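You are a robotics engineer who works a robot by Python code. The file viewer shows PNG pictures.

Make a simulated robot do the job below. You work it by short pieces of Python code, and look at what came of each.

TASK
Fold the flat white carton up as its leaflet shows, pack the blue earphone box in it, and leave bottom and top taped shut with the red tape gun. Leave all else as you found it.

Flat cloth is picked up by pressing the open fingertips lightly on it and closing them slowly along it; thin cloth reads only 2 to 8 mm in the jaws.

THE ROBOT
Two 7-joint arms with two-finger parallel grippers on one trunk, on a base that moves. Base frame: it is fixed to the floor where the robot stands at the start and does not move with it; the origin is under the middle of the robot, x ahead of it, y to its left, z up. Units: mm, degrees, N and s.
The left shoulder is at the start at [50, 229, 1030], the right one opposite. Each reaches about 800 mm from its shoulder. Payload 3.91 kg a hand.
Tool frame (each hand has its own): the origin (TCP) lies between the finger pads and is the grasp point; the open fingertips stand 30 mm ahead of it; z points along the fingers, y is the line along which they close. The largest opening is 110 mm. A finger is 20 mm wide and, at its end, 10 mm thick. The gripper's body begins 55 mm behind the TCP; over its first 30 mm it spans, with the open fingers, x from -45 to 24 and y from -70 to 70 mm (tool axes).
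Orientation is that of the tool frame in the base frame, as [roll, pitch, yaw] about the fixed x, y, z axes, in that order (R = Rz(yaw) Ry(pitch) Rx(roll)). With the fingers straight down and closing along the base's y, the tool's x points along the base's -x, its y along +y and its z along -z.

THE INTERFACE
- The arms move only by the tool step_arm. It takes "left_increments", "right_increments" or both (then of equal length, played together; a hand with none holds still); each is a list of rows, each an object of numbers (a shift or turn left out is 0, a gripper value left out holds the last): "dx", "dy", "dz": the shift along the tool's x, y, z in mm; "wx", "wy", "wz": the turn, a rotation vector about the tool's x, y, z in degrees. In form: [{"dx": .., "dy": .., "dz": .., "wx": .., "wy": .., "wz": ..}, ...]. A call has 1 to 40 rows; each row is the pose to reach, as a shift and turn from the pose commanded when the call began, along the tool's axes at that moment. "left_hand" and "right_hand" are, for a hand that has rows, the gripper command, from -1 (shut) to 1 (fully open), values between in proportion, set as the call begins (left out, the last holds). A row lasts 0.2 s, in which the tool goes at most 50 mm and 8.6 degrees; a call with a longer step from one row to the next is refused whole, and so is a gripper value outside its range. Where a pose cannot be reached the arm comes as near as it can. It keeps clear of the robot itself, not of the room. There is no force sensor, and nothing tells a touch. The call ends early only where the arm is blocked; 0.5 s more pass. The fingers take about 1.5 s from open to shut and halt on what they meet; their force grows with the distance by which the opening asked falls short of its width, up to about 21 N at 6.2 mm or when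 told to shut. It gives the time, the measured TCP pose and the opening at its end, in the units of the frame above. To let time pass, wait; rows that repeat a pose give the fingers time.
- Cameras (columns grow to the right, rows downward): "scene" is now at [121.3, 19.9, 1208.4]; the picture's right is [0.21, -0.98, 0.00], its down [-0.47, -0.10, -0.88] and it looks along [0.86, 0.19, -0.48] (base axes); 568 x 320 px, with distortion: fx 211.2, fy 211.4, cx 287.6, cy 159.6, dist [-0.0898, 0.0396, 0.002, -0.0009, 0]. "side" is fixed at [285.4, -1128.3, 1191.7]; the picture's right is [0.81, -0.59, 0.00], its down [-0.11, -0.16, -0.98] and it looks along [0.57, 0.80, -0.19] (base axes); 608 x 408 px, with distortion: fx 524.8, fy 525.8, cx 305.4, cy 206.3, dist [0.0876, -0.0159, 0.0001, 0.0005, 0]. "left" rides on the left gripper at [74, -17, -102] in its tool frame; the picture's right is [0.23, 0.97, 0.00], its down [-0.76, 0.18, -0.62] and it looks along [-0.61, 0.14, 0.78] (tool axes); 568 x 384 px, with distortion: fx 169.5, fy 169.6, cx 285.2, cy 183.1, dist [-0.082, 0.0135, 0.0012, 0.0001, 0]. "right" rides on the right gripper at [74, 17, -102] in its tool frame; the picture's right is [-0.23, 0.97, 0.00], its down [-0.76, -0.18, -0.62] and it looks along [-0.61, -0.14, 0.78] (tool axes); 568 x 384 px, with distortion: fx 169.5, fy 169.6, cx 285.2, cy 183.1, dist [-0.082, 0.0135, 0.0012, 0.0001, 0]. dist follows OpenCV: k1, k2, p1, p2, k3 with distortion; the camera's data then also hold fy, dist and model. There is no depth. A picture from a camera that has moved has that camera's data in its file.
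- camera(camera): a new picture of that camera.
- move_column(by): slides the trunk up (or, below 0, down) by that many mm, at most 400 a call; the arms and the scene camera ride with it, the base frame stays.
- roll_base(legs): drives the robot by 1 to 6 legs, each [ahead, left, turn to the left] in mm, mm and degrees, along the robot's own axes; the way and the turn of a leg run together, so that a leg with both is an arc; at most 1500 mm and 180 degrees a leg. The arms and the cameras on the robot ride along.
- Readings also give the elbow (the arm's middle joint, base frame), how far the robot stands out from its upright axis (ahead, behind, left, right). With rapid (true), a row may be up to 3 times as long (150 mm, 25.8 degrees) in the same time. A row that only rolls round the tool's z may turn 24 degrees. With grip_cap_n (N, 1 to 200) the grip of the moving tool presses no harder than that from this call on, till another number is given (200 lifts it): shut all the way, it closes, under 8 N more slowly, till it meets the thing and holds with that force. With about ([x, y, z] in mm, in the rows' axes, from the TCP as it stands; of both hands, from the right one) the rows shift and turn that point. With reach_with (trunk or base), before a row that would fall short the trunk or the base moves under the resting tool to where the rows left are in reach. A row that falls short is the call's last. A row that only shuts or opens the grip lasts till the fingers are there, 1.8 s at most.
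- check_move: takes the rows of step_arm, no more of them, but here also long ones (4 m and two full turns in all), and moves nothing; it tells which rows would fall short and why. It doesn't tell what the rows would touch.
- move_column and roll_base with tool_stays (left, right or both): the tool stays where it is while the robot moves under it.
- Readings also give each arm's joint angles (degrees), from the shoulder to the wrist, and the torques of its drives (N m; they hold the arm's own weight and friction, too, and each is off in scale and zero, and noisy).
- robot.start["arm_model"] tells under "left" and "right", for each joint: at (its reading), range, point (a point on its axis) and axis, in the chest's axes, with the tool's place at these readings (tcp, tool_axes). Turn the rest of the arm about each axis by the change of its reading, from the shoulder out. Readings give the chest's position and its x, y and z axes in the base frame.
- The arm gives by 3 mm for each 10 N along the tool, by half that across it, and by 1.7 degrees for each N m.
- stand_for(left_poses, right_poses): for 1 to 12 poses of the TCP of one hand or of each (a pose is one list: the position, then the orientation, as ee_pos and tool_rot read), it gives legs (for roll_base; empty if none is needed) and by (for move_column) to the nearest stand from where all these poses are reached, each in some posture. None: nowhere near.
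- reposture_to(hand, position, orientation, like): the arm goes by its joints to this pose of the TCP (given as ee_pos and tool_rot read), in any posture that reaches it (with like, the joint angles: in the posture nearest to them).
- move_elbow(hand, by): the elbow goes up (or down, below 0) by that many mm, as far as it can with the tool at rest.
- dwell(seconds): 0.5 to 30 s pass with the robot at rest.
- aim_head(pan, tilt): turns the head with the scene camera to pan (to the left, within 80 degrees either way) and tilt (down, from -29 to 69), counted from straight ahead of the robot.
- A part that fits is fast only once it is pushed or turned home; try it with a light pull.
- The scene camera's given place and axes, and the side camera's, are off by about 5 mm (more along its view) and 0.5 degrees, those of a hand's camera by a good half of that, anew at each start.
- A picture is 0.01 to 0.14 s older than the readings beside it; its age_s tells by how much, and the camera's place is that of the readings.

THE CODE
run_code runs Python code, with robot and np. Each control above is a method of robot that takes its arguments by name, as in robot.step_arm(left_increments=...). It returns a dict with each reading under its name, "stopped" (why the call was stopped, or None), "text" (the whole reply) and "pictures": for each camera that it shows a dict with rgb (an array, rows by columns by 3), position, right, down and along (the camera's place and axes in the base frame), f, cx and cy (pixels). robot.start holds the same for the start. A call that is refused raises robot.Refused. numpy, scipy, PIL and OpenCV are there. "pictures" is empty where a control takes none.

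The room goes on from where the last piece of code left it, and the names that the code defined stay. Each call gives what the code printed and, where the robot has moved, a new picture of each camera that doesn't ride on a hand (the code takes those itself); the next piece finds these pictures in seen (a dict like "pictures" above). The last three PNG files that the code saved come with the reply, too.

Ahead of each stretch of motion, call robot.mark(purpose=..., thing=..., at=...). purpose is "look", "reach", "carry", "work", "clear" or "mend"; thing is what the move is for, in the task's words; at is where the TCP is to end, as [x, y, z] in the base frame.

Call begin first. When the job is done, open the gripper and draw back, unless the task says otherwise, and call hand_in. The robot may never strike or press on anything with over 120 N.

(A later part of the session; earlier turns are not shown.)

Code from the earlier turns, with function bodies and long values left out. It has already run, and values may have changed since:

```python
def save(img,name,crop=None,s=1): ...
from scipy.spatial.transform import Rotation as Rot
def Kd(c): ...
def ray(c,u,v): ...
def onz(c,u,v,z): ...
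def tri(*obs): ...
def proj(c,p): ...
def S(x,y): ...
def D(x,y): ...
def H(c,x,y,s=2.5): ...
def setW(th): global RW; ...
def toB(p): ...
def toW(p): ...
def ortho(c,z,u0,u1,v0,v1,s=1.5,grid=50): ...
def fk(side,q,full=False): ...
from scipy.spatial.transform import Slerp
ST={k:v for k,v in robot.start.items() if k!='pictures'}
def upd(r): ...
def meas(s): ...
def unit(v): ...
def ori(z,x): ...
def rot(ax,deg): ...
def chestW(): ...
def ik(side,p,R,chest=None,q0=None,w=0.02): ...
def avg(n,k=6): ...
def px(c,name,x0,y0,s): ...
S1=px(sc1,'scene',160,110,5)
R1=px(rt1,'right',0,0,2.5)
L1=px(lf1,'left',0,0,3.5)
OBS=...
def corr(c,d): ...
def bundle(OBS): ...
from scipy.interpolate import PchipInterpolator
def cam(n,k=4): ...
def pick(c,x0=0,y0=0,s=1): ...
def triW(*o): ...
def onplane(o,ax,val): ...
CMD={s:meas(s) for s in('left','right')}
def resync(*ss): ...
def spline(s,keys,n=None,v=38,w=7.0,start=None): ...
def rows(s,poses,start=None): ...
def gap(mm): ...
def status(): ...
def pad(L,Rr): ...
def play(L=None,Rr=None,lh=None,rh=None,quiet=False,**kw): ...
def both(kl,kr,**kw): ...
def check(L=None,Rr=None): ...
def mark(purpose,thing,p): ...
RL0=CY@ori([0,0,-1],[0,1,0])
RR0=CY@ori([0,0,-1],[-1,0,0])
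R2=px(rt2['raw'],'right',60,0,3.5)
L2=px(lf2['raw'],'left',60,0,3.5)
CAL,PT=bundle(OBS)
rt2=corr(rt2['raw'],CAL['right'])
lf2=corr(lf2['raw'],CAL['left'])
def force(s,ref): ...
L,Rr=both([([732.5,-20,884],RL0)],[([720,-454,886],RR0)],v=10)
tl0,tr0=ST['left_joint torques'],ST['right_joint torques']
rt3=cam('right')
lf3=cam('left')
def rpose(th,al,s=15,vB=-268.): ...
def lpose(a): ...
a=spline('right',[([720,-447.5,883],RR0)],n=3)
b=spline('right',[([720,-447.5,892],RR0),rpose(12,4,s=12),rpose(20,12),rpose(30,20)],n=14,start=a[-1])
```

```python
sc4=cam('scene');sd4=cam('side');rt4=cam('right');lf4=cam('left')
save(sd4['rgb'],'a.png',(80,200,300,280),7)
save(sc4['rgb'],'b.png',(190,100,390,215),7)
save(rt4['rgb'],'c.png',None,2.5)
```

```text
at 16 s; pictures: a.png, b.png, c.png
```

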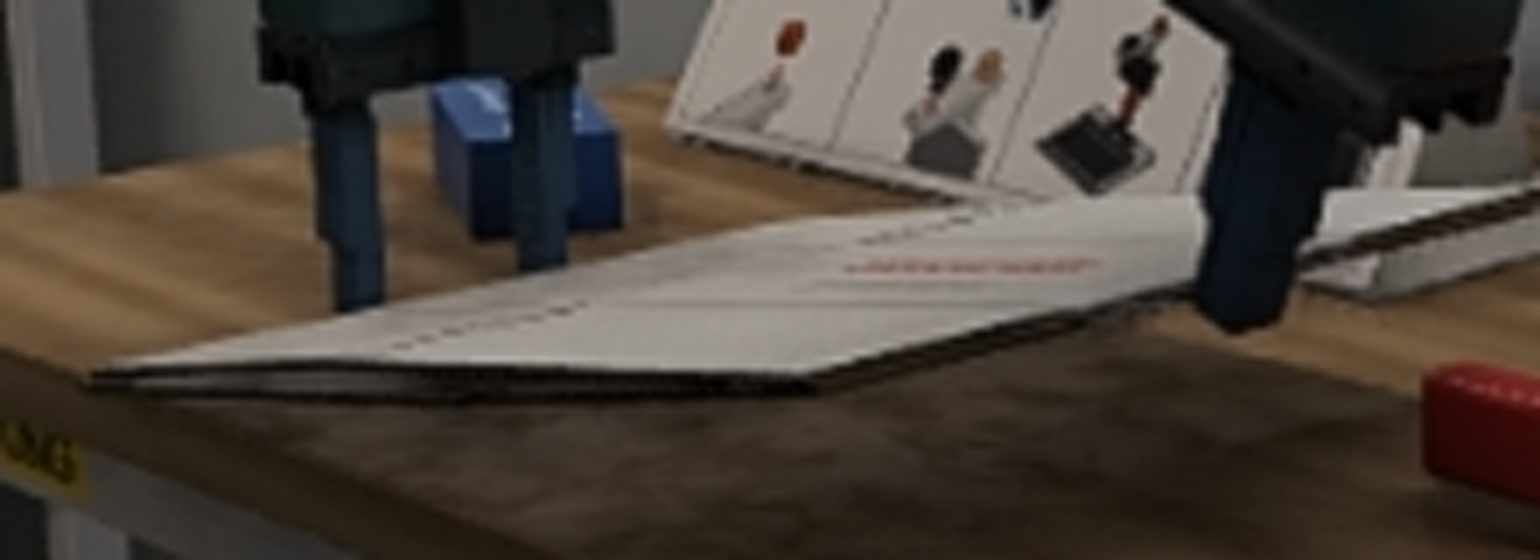

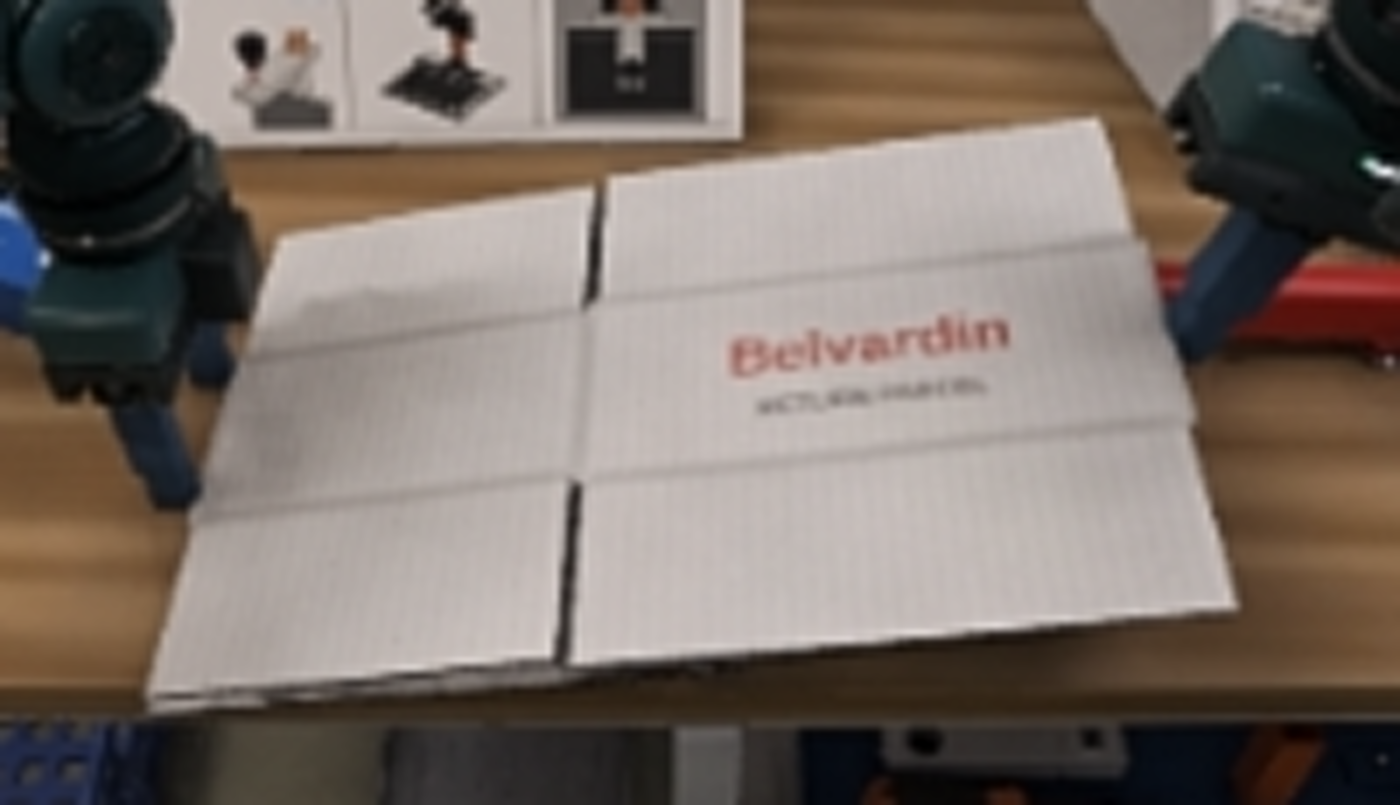

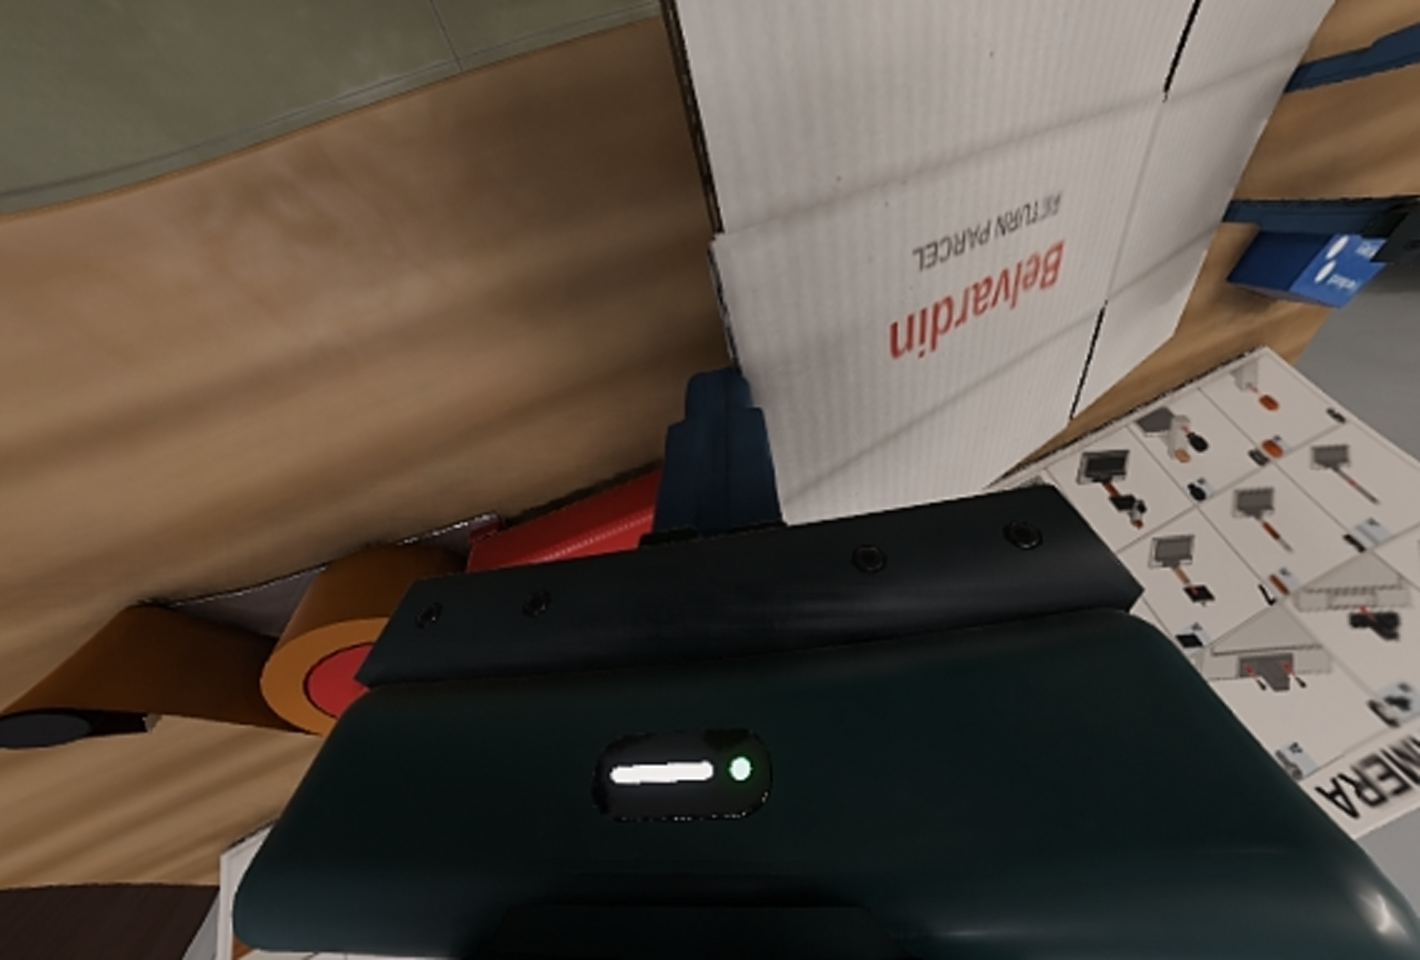

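```python
mark('work','flat white carton',rpose(48,25)[0])
play(None,spline('right',[rpose(36,23),rpose(42,25),rpose(48,25)],n=10))
print(force('left',tl0),force('right',tr0))
sc4=cam('scene');sd4=cam('side')
save(sd4['rgb'],'a.png',(80,170,300,280),6)
save(sc4['rgb'],'b.png',(190,80,390,215),6)
```

```text
left tcp [731.4 -15.2 879.6] off [-1.1  4.8  0.1] rot off [ 0.5 -0.   0.2] gap 59.8 q [78, 35, -94, 75, 83, -77, -50] elb [ 500.  160. 1141.]
right tcp [ 720.2 -402.   990.6] off [ 0.4 -2.5  0.4] rot off [-0.2 -0.1  0.1] gap 0.0 q [78, 43, -79, 83, -79, 77, -142] elb [ 474. -654. 1154.]
[0.8 6.2 2. ] [ 0.1 -5.3  0.2]
at 19 s; pictures: scene, side, a.png, b.png
```

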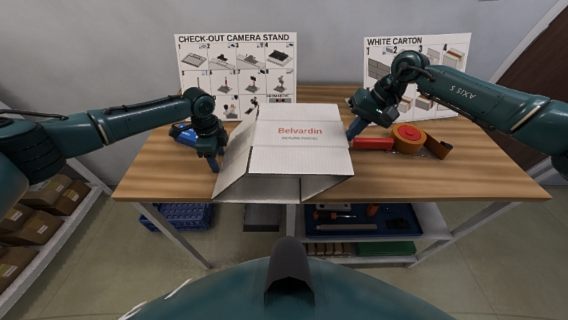

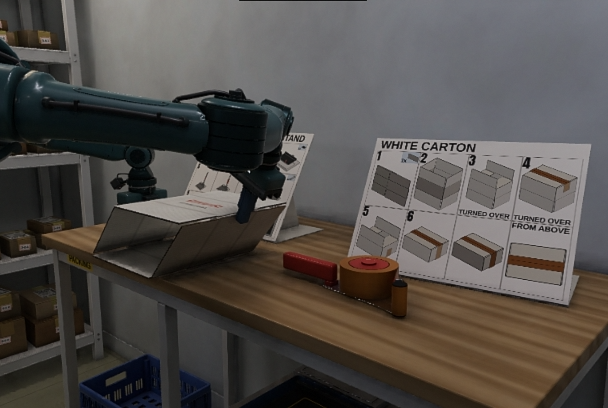

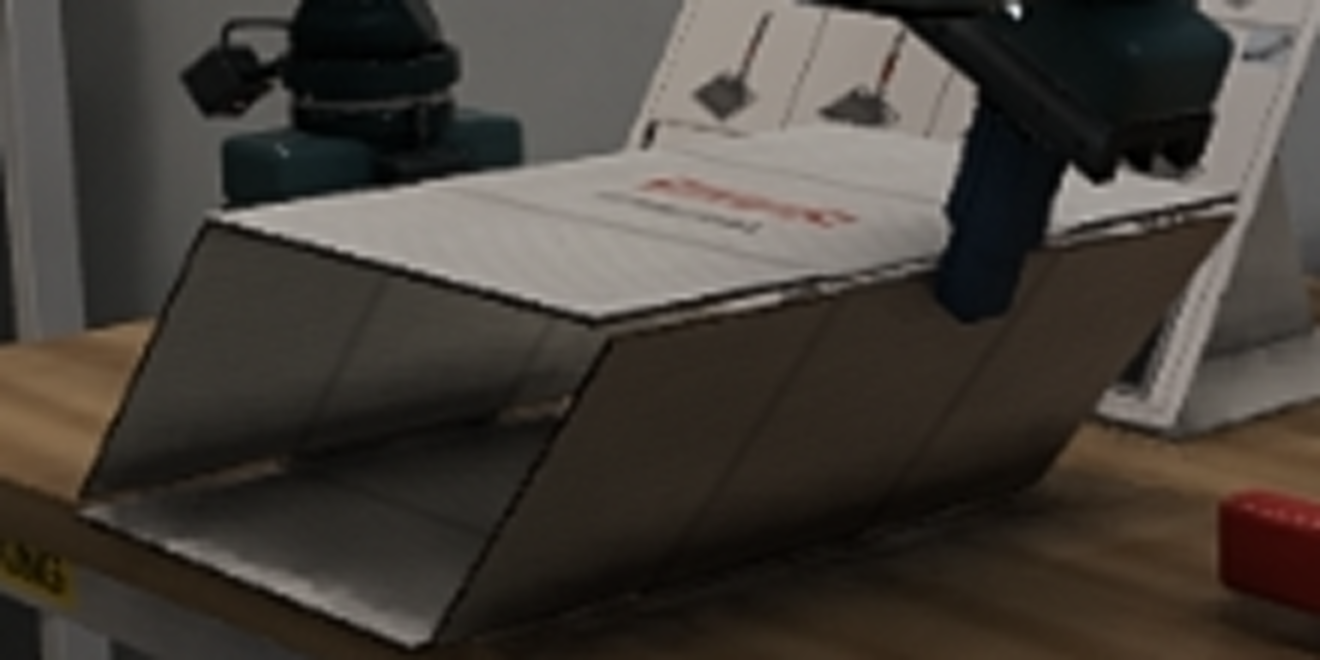

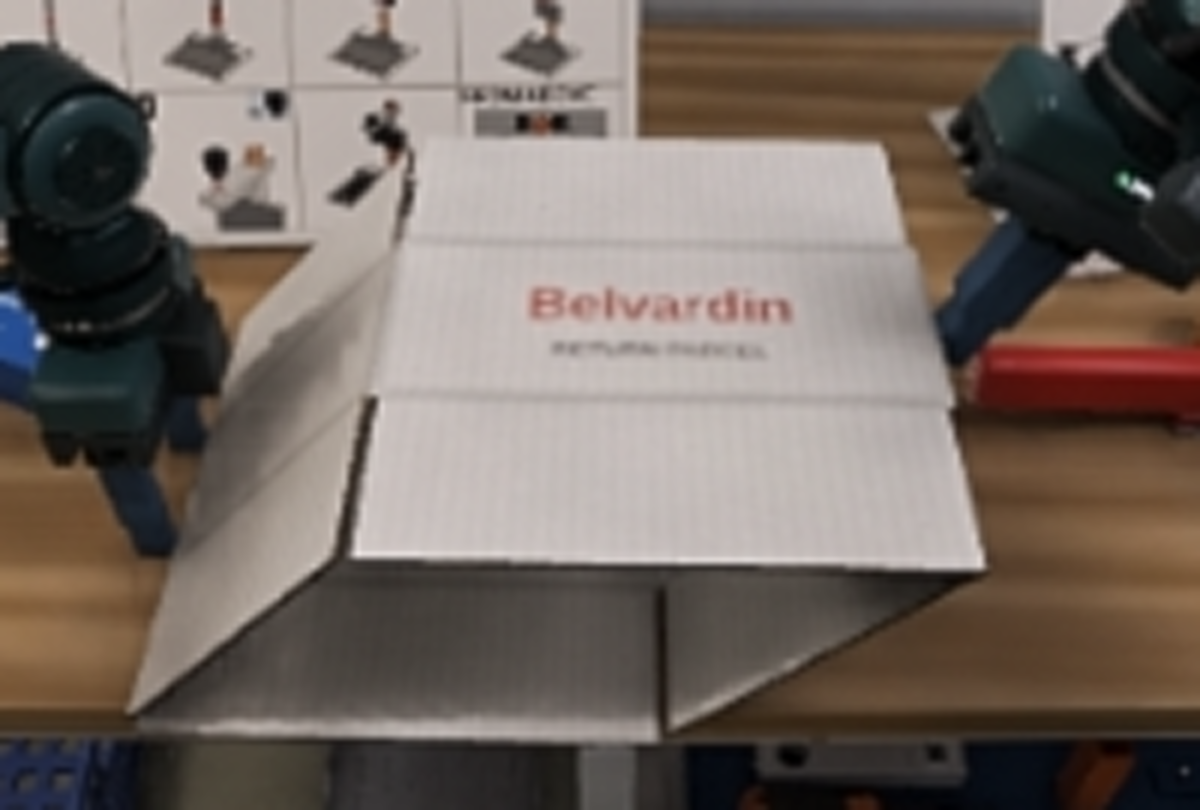

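```python
kr=[rpose(60,12,16,-266),rpose(72,-2,17,-265),rpose(84,-15,18,-264),rpose(94,-25,19,-264),rpose(101,-30,19,-264)]
kl=[lpose(10),lpose(20),lpose(30),lpose(37),lpose(41)]
def sync(kl,kr,n):
    """both hands pass their keys at the same rows"""
    out=[]
    for s,K in(('left',kl),('right',kr)):
        if K is None: out.append(None);continue
        K=[CMD[s]]+[(np.array(p,float),R) for p,R in K]
        t=np.r_[0,np.cumsum(n if np.ndim(n) else [n]*(len(K)-1))];tt=np.arange(1,t[-1]+1)
        pos=PchipInterpolator(t,np.array([k[0] for k in K]))(tt)
        out.append(list(zip(pos,Slerp(t,Rot.from_matrix([k[1] for k in K]))(tt).as_matrix())))
    return out
L,Rr=sync(kl,kr,3)
t=check(L,Rr)
if 'every row' in t:
    mark('work','flat white carton',kr[-1][0])
    play(L,Rr)
    print(force('left',tl0),force('right',tr0))
    sc4=cam('scene');sd4=cam('side')
    save(sd4['rgb'],'a.png',(60,130,300,290),5)
    save(sc4['rgb'],'b.png',(150,60,370,215),5)
```

```text
every row is in reach
left tcp [ 7.316e+02 -5.000e-01  8.797e+02] off [-1.1  2.3  2.6] rot off [ 0.3  0.4 -0.2] gap 60.0 q [62, 44, -74, 64, 115, -69, -84] elb [ 453.  203. 1091.]
right tcp [ 718.1 -233.7 1036.3] off [-1.7  1.6 -0.1] rot off [-0.2 -0.1  0.1] gap 0.0 q [97, -11, -104, 47, -92, 109, -124] elb [ 540. -380. 1228.]
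[6.3 0.4 0.8] [-1.9  1.4 -0.3]
at 22 s; pictures: scene, side, a.png, b.png
```

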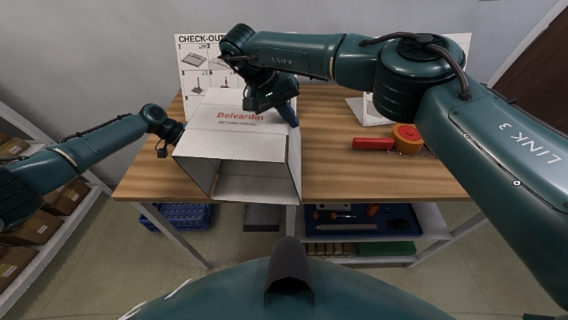

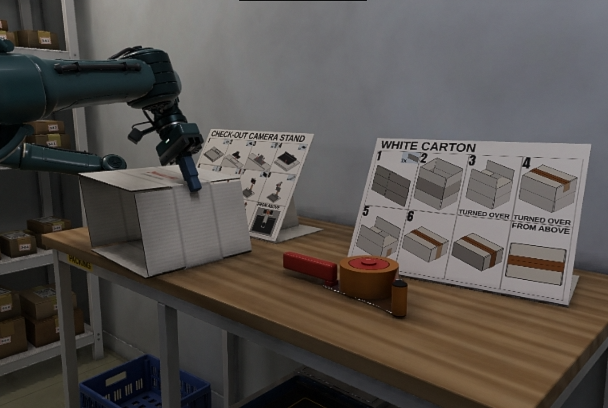

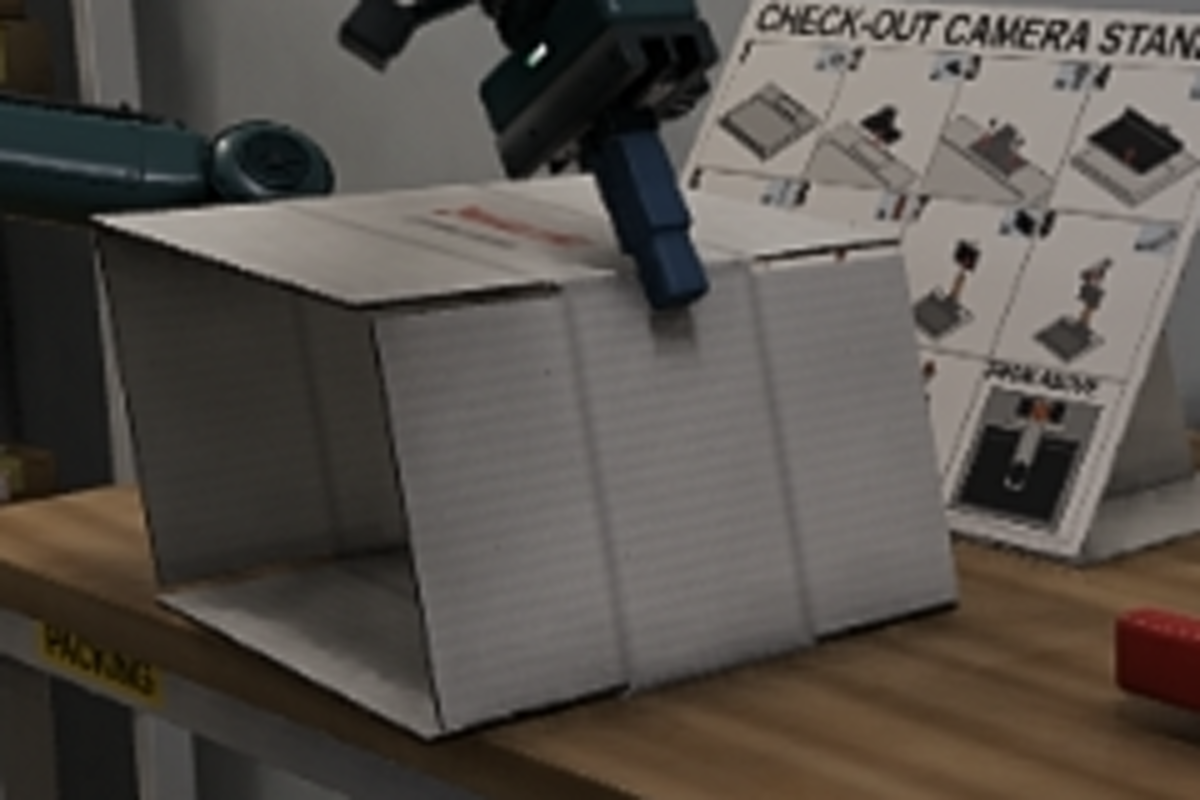

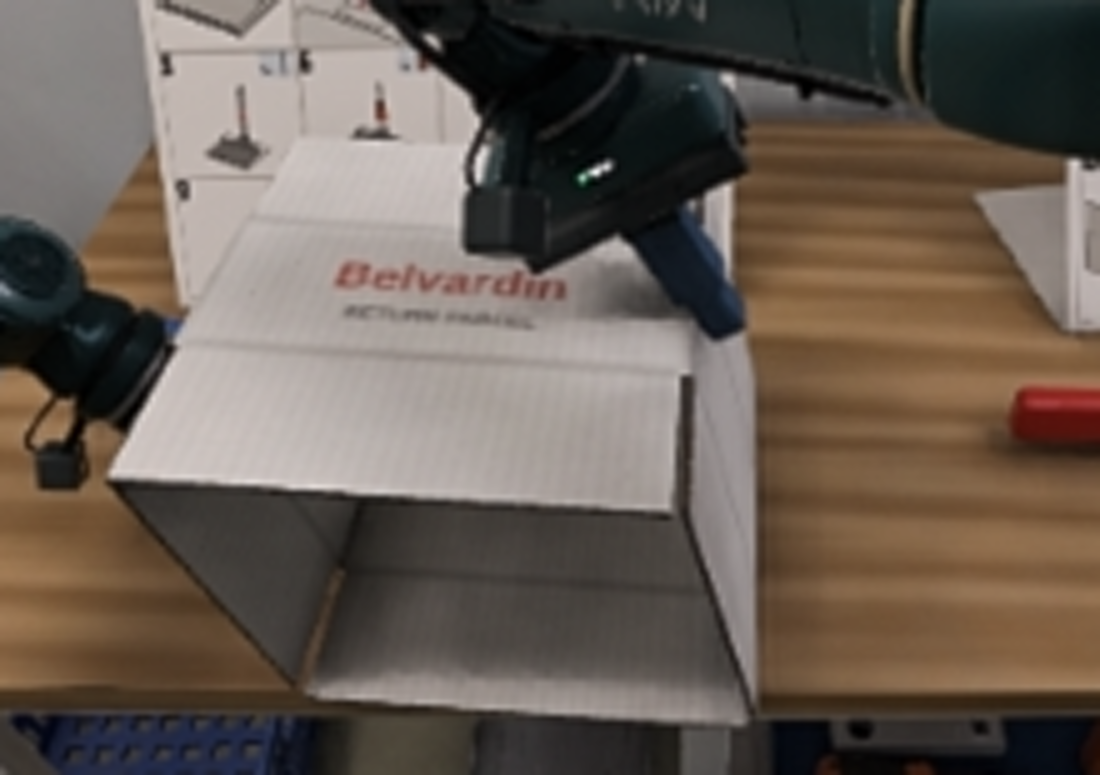

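```python
kr=[rpose(90,-20,19,-266),rpose(78,-6,22,-268),rpose(70,0,28,-272)]
mark('clear','flat white carton',kr[-1][0])
play(None,spline('right',kr,n=9))
sc4=cam('scene');sd4=cam('side')
save(sd4['rgb'],'a.png',(60,130,300,290),5)
save(sc4['rgb'],'b.png',(150,60,370,215),5)
```

```text
left tcp [731.5  -1.6 880.2] off [-1.2  1.2  3.1] rot off [ 0.2  0.2 -0.1] gap 60.1 q [62, 44, -74, 65, 115, -68, -84] elb [ 450.  203. 1091.]
right tcp [ 718.2 -341.8 1017.5] off [-1.6  0.   0.9] rot off [0.1 0.1 0.2] gap 0.0 q [94, 26, -94, 80, -86, 88, -125] elb [ 528. -574. 1215.]
at 24 s; pictures: scene, side, a.png, b.png
```

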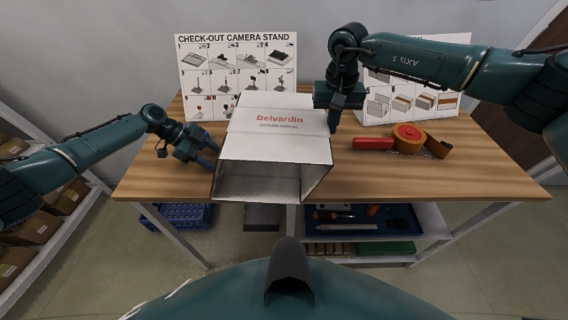

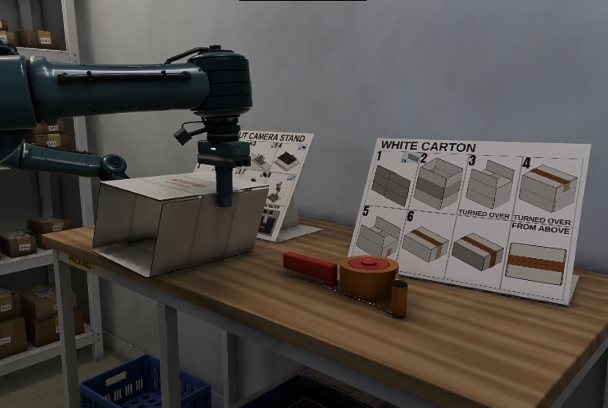

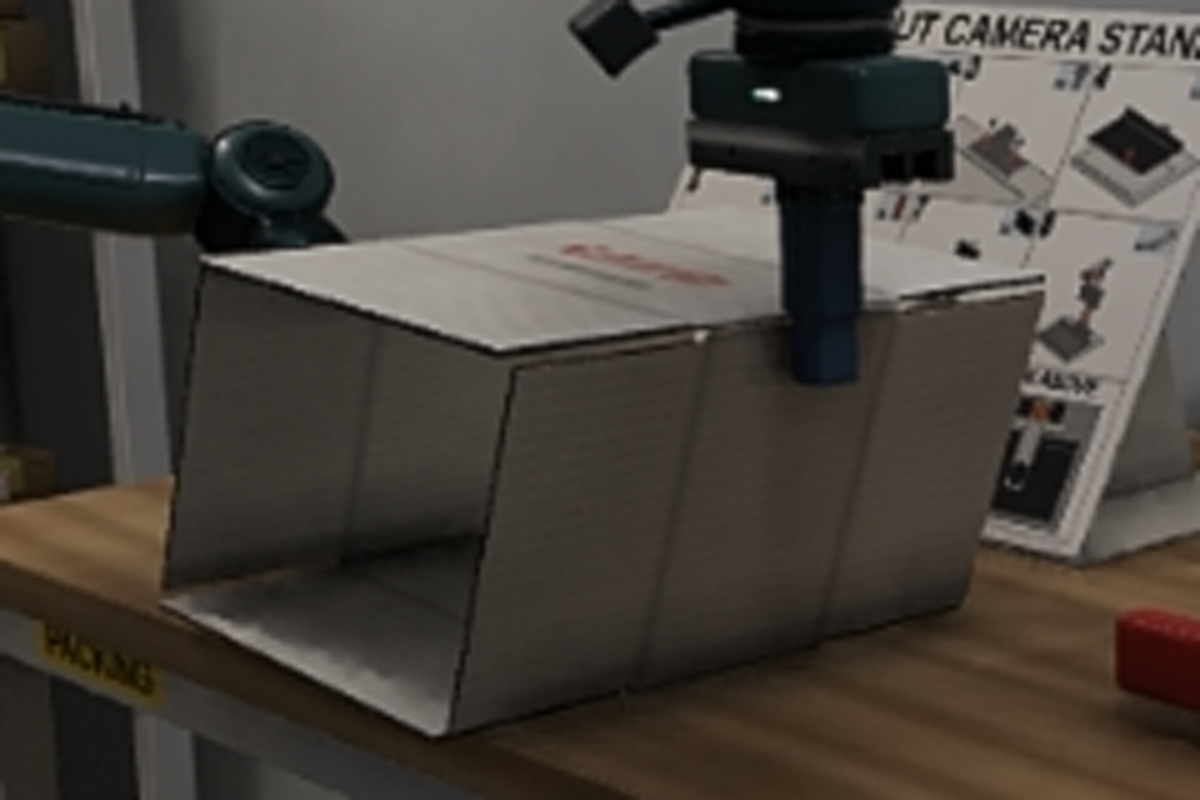

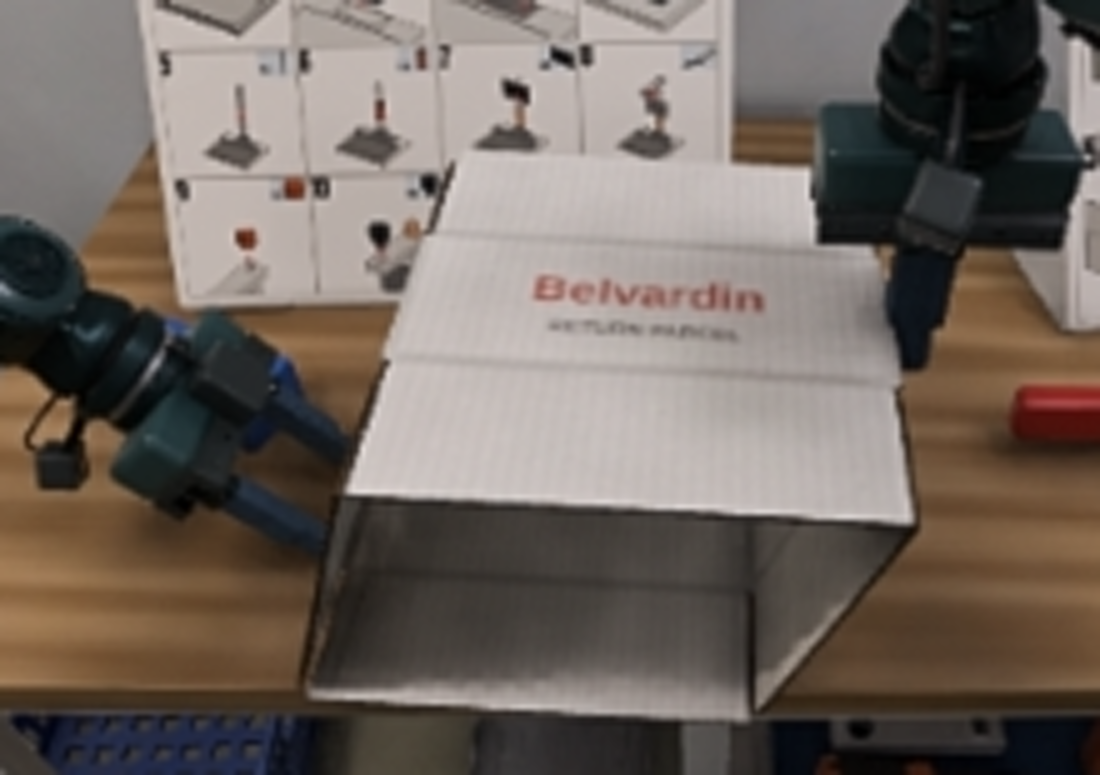

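```python
kr=[rpose(60,20,18,-268),rpose(50,42,10,-272)]
mark('reach','flat white carton',kr[-1][0])
play(None,spline('right',kr,n=9))
sc4=cam('scene');sd4=cam('side')
save(sd4['rgb'],'a.png',(60,130,300,290),5)
save(sc4['rgb'],'b.png',(170,60,390,215),5)
```

```text
left tcp [732.2  -2.8 879.2] off [-0.4 -0.   2.1] rot off [ 0.1  0.3 -0.1] gap 60.1 q [62, 44, -74, 64, 115, -69, -84] elb [ 453.  203. 1093.]
right tcp [ 719.1 -405.8  993.5] off [-0.7 -1.5  0.6] rot off [ 0.2 -0.1  0.1] gap 0.0 q [74, 48, -77, 81, -63, 69, -155] elb [ 455. -672. 1141.]
at 26 s; pictures: scene, side, a.png, b.png
```

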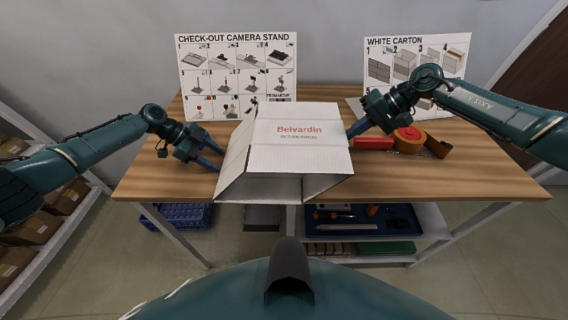

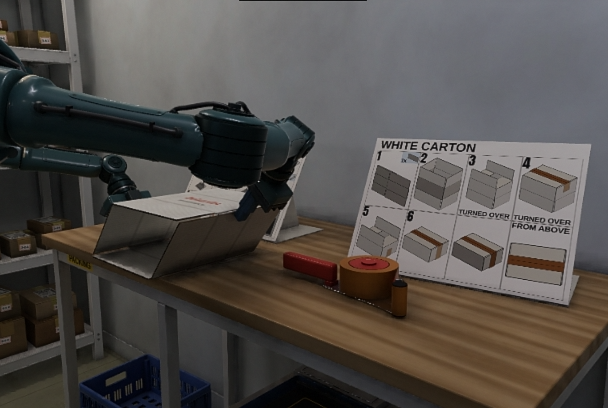

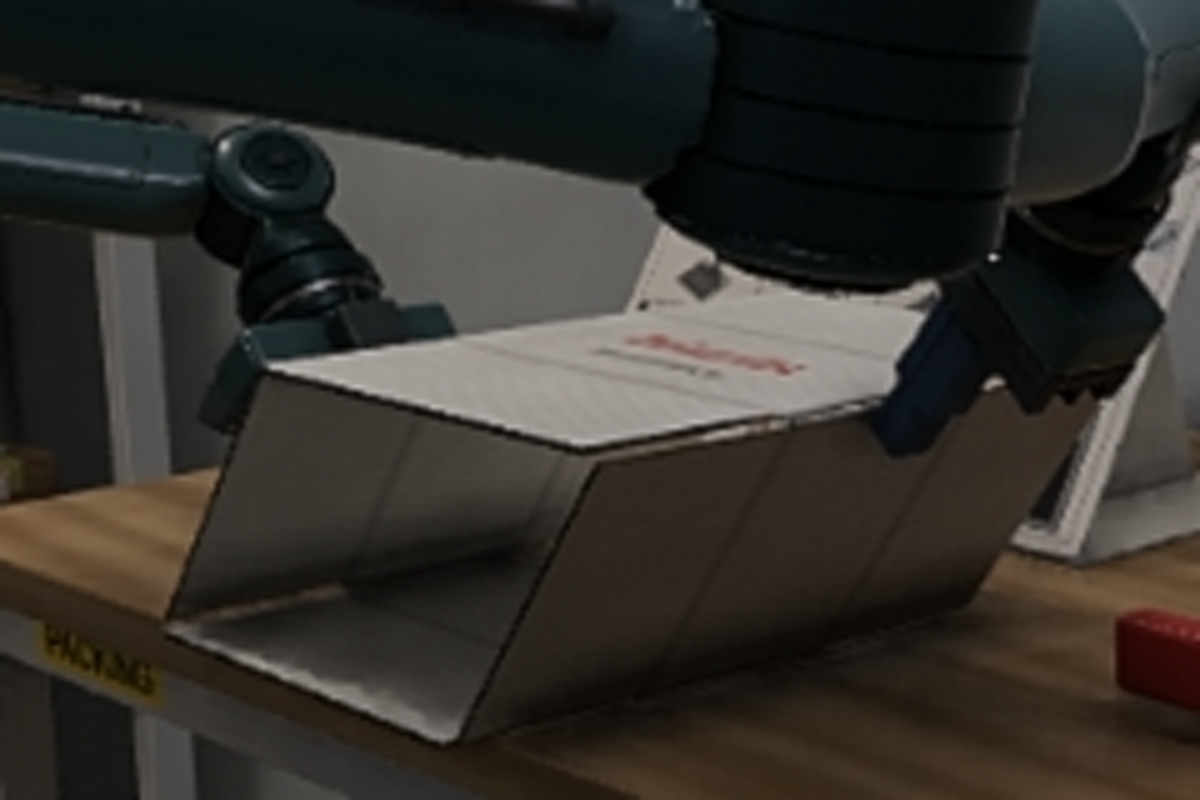

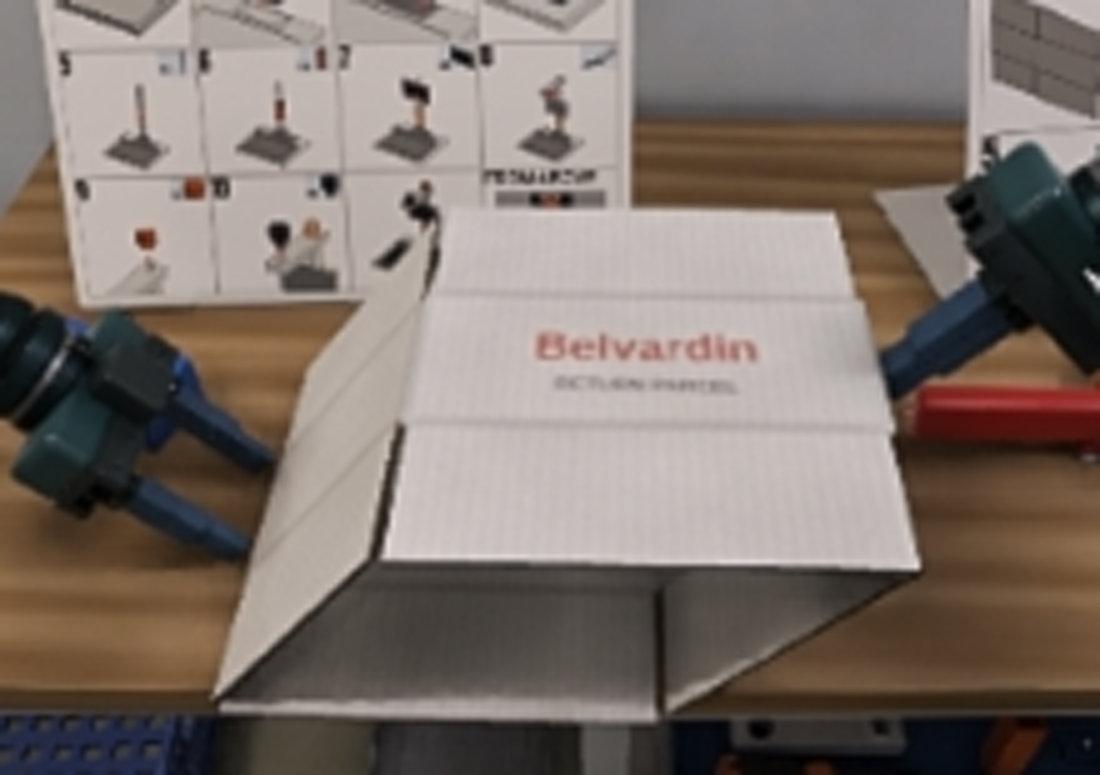

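```python
rt4=cam('right');lf4=cam('left')
save(rt4['rgb'],'a.png',(160,20,440,240),5)
save(lf4['rgb'],'b.png',(60,0,480,280),3.5)
print(ST['right_joint torques'],ST['left_joint torques'])
a=pick(sc4,170,60,5);b=pick(sd4,60,130,5)
print('C',triW(a(920,570),b(583,449)),'D',triW(a(385,561),b(268,370)),'B',triW(a(657,720),b(452,741)),'A',triW(a(222,712),b(166,630)))
```

```text
[12.55, 1.77, 6.75, 0.73, 0.69, -0.16, 0.24] [9.78, 1.2, 3.74, 2.5, 0.29, 0.24, -0.06]
C (array([ 579.9, -373.3,  986.6]), [0.6, 0.6]) D (array([ 587.2, -140.9,  985.7]), [1.2, 1.2]) B (array([ 585.3, -265.7,  851.6]), [1.3, 1.3]) A (array([588.1, -32.8, 853.2]), [0.6, 0.6])
at 26 s; pictures: a.png, b.png
```

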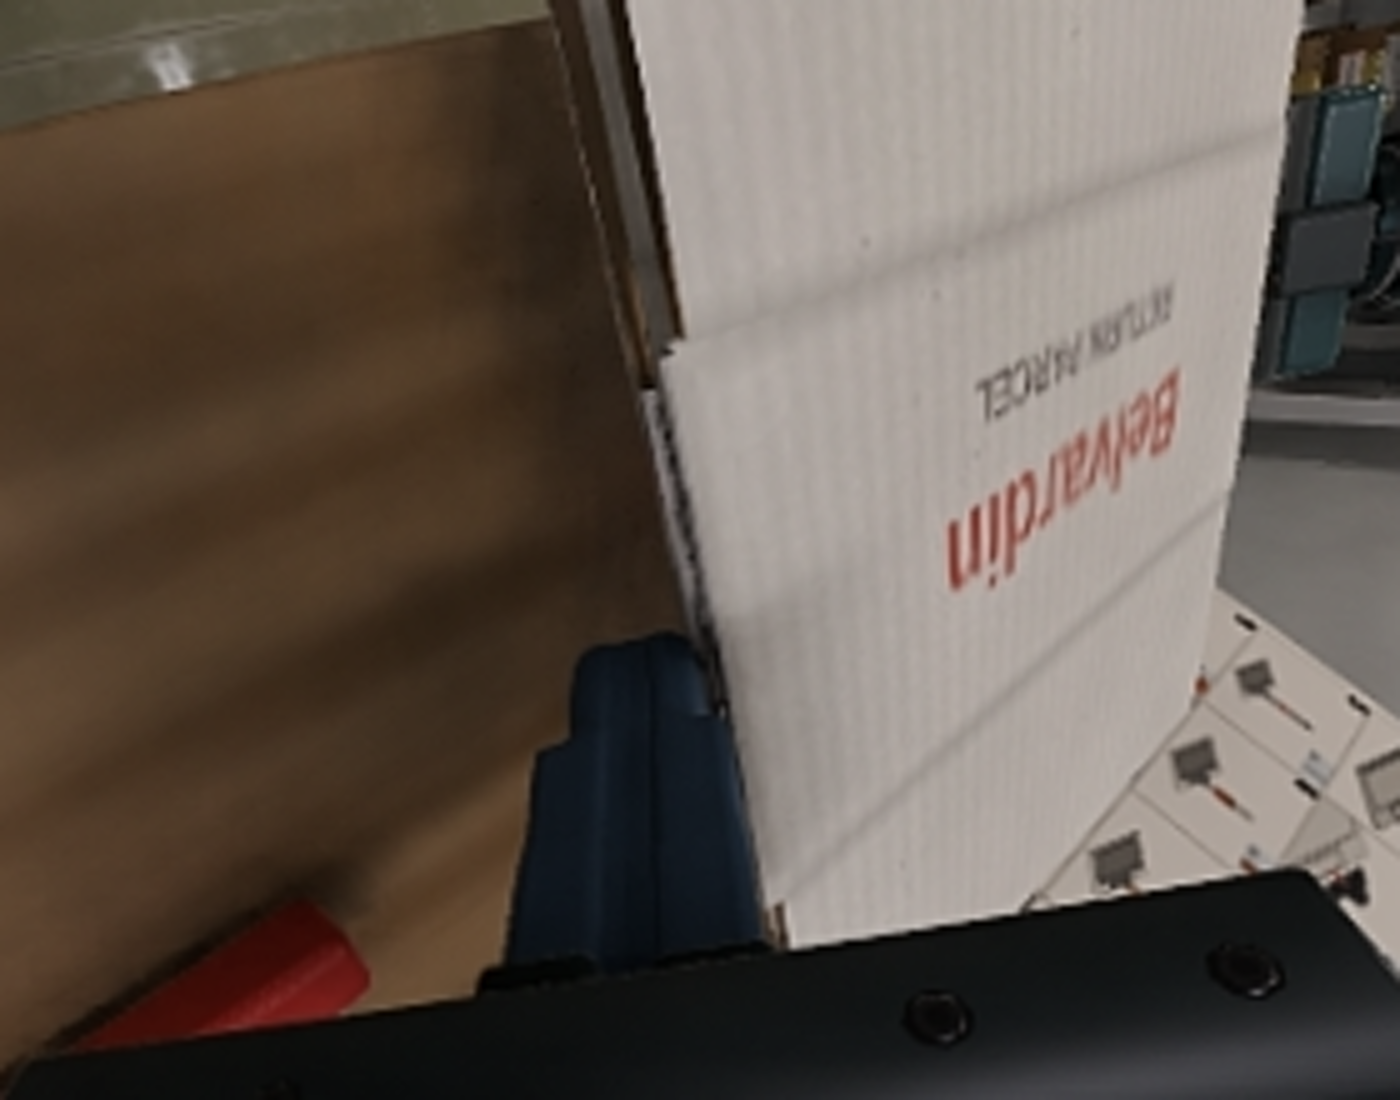

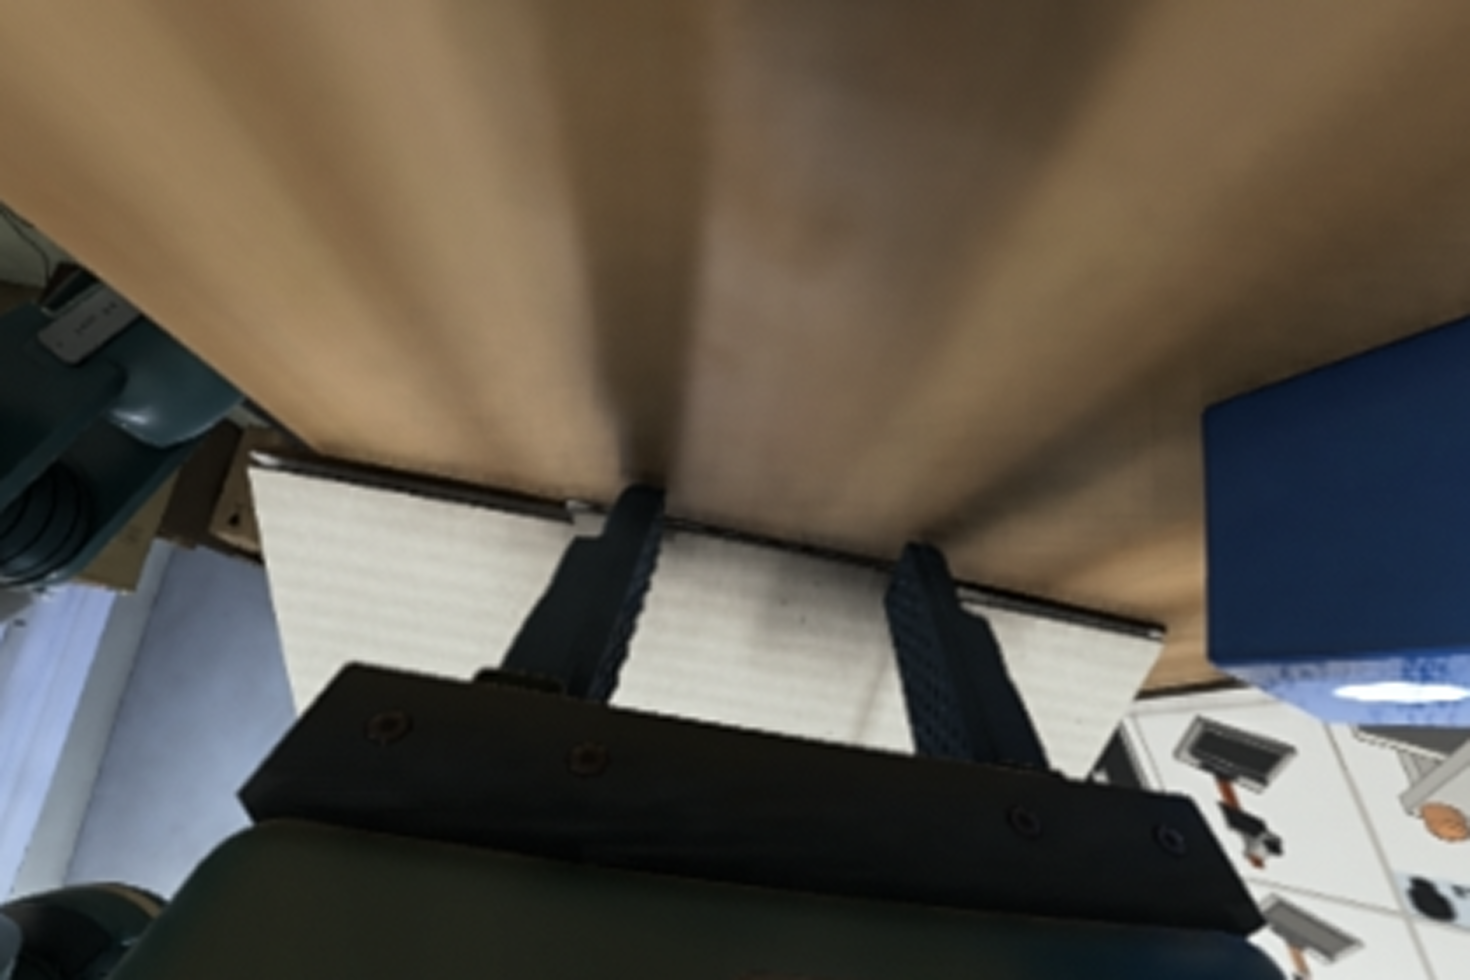

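```python
p,R=CMD['right']
mark('reach','flat white carton',p-30*R[:,2]-6*R[:,1])
R2_=rot([1,0,0],47)@RR0
play(None,spline('right',[(p-14*R[:,2]-10*R[:,1],R),(p-32*R[:,2]-12*R[:,1],R2_)],n=4),quiet=True)
play(rh=56)
sc4=cam('scene');sd4=cam('side');rt4=cam('right')
save(sd4['rgb'],'a.png',(60,130,300,290),5)
save(sc4['rgb'],'b.png',(170,60,390,215),5)
```

```text
left tcp [732.2  -2.8 879.2] off [-0.4 -0.   2.1] rot off [ 0.2  0.3 -0. ] gap 60.1 q [62, 44, -74, 64, 115, -69, -84] elb [ 453.  203. 1093.]
right tcp [ 720.4 -434.1 1008.7] off [0.8 0.6 0. ] rot off [ 0.1 -0.  -0.1] gap 56.3 q [72, 51, -73, 78, -57, 72, -160] elb [ 439. -685. 1139.]
at 29 s; pictures: scene, side, a.png, b.png
```

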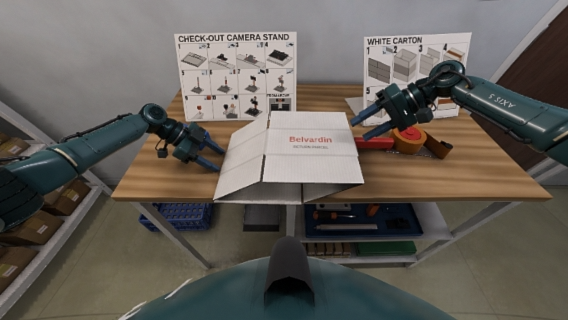

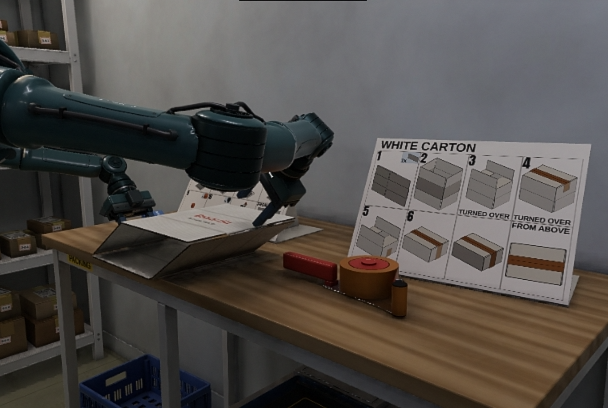

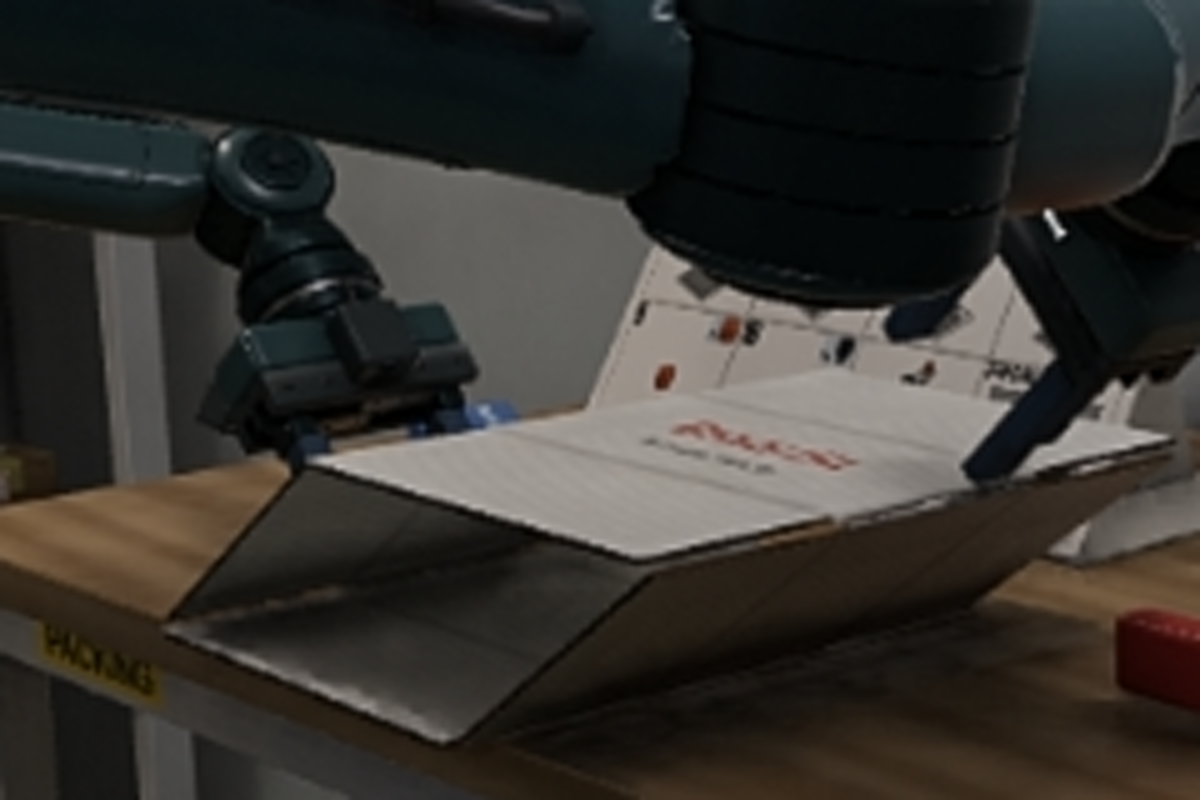

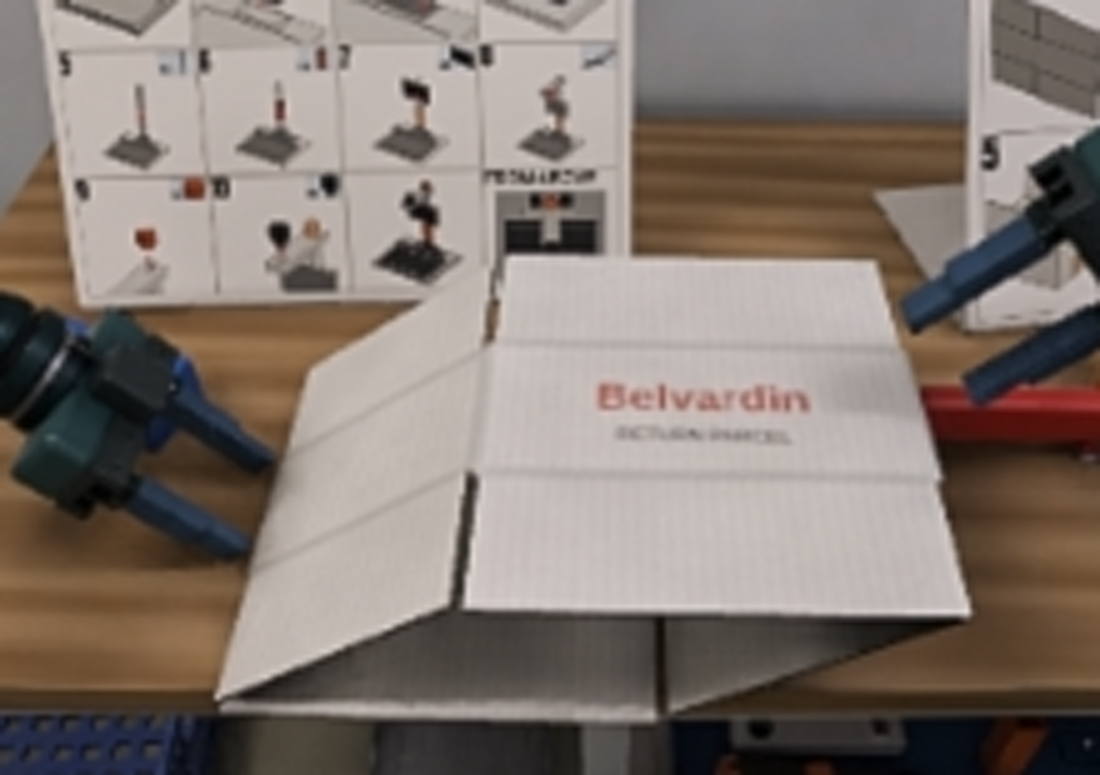

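```python
a=pick(sc4,170,60,5);b=pick(sd4,60,130,5)
print('C',triW(a(970,615),b(640,559)),'D',triW(a(462,609),b(310,463)))
def vpose(th,al,vB,press=0,g=56,back=0):
    t=np.radians(th);C=np.array([vB-170*np.cos(t),853.2+170*np.sin(t)]);n=np.array([-np.sin(t),-np.cos(t)])
    R=rot([1,0,0],al)@RR0;y=R[1:,1];z=R[1:,2]
    U=30*z+g/2*y;V=30*z-g/2*y
    Tz=C[1]+3.2-U[1]
    Tv=C[0]+(3.2-(Tz+V[1]-C[1])*n[1])/n[0]-V[0]
    return np.array([720,Tv-back*z[0],Tz-press-back*z[1]]),R
def shift(P_,d): return (P_[0]+np.array(d,float),P_[1])
l0=shift(CMD['left'],[0,0,1.5])
RLb=rot([0,1,0],-25)@rot([0,0,1],25)@l0[1]
kr=[vpose(33,54,-269,back=62),vpose(33,54,-269,back=8),vpose(45,54,-261),vpose(60,52,-268),vpose(75,49,-288),vpose(90,45,-308,1),vpose(101,40,-313,3),vpose(112,35,-313,3.5),vpose(125,28,-313,3),vpose(138,22,-313,2),vpose(151,16,-313,1)]
kl=[l0,l0,l0,shift(l0,[0,-5,0]),shift(l0,[0,-22,0]),shift(l0,[0,-40,0]),shift(l0,[0,-44,0]),shift(l0,[0,15,22]),shift(l0,[-20,85,45]),shift(l0,[-70,125,60]),shift(l0,[-110,135,70])]
for k in kr:print(k[0].round(1))
print(CMD['right'][0])
L,Rr=sync(kl,kr,[3,3,3,3,3,3,3,4,4,3,4])
t=check(L,Rr)
```

```text
C (array([ 580. , -404.9,  951.5]), [0.0, 0.0]) D (array([ 586.2, -171.3,  950.7]), [0.9, 0.9])
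[ 720.  -410.6  980.4]
[ 720.  -366.9  948.7]
[ 720.  -351.5  971.6]
[ 720.  -339.5 1000. ]
[ 720.  -329.1 1019.2]
[ 720.  -312.6 1026.8]
[ 720.  -288.  1025.3]
[ 720.  -258.7 1019. ]
[ 720.  -224.9 1006. ]
[ 720.  -196.5  985.5]
[ 720.  -174.3  958.9]
[ 719.57765627 -434.7004336  1008.68501468]
every row is in reach
at 29 s; pictures: scene, side
```

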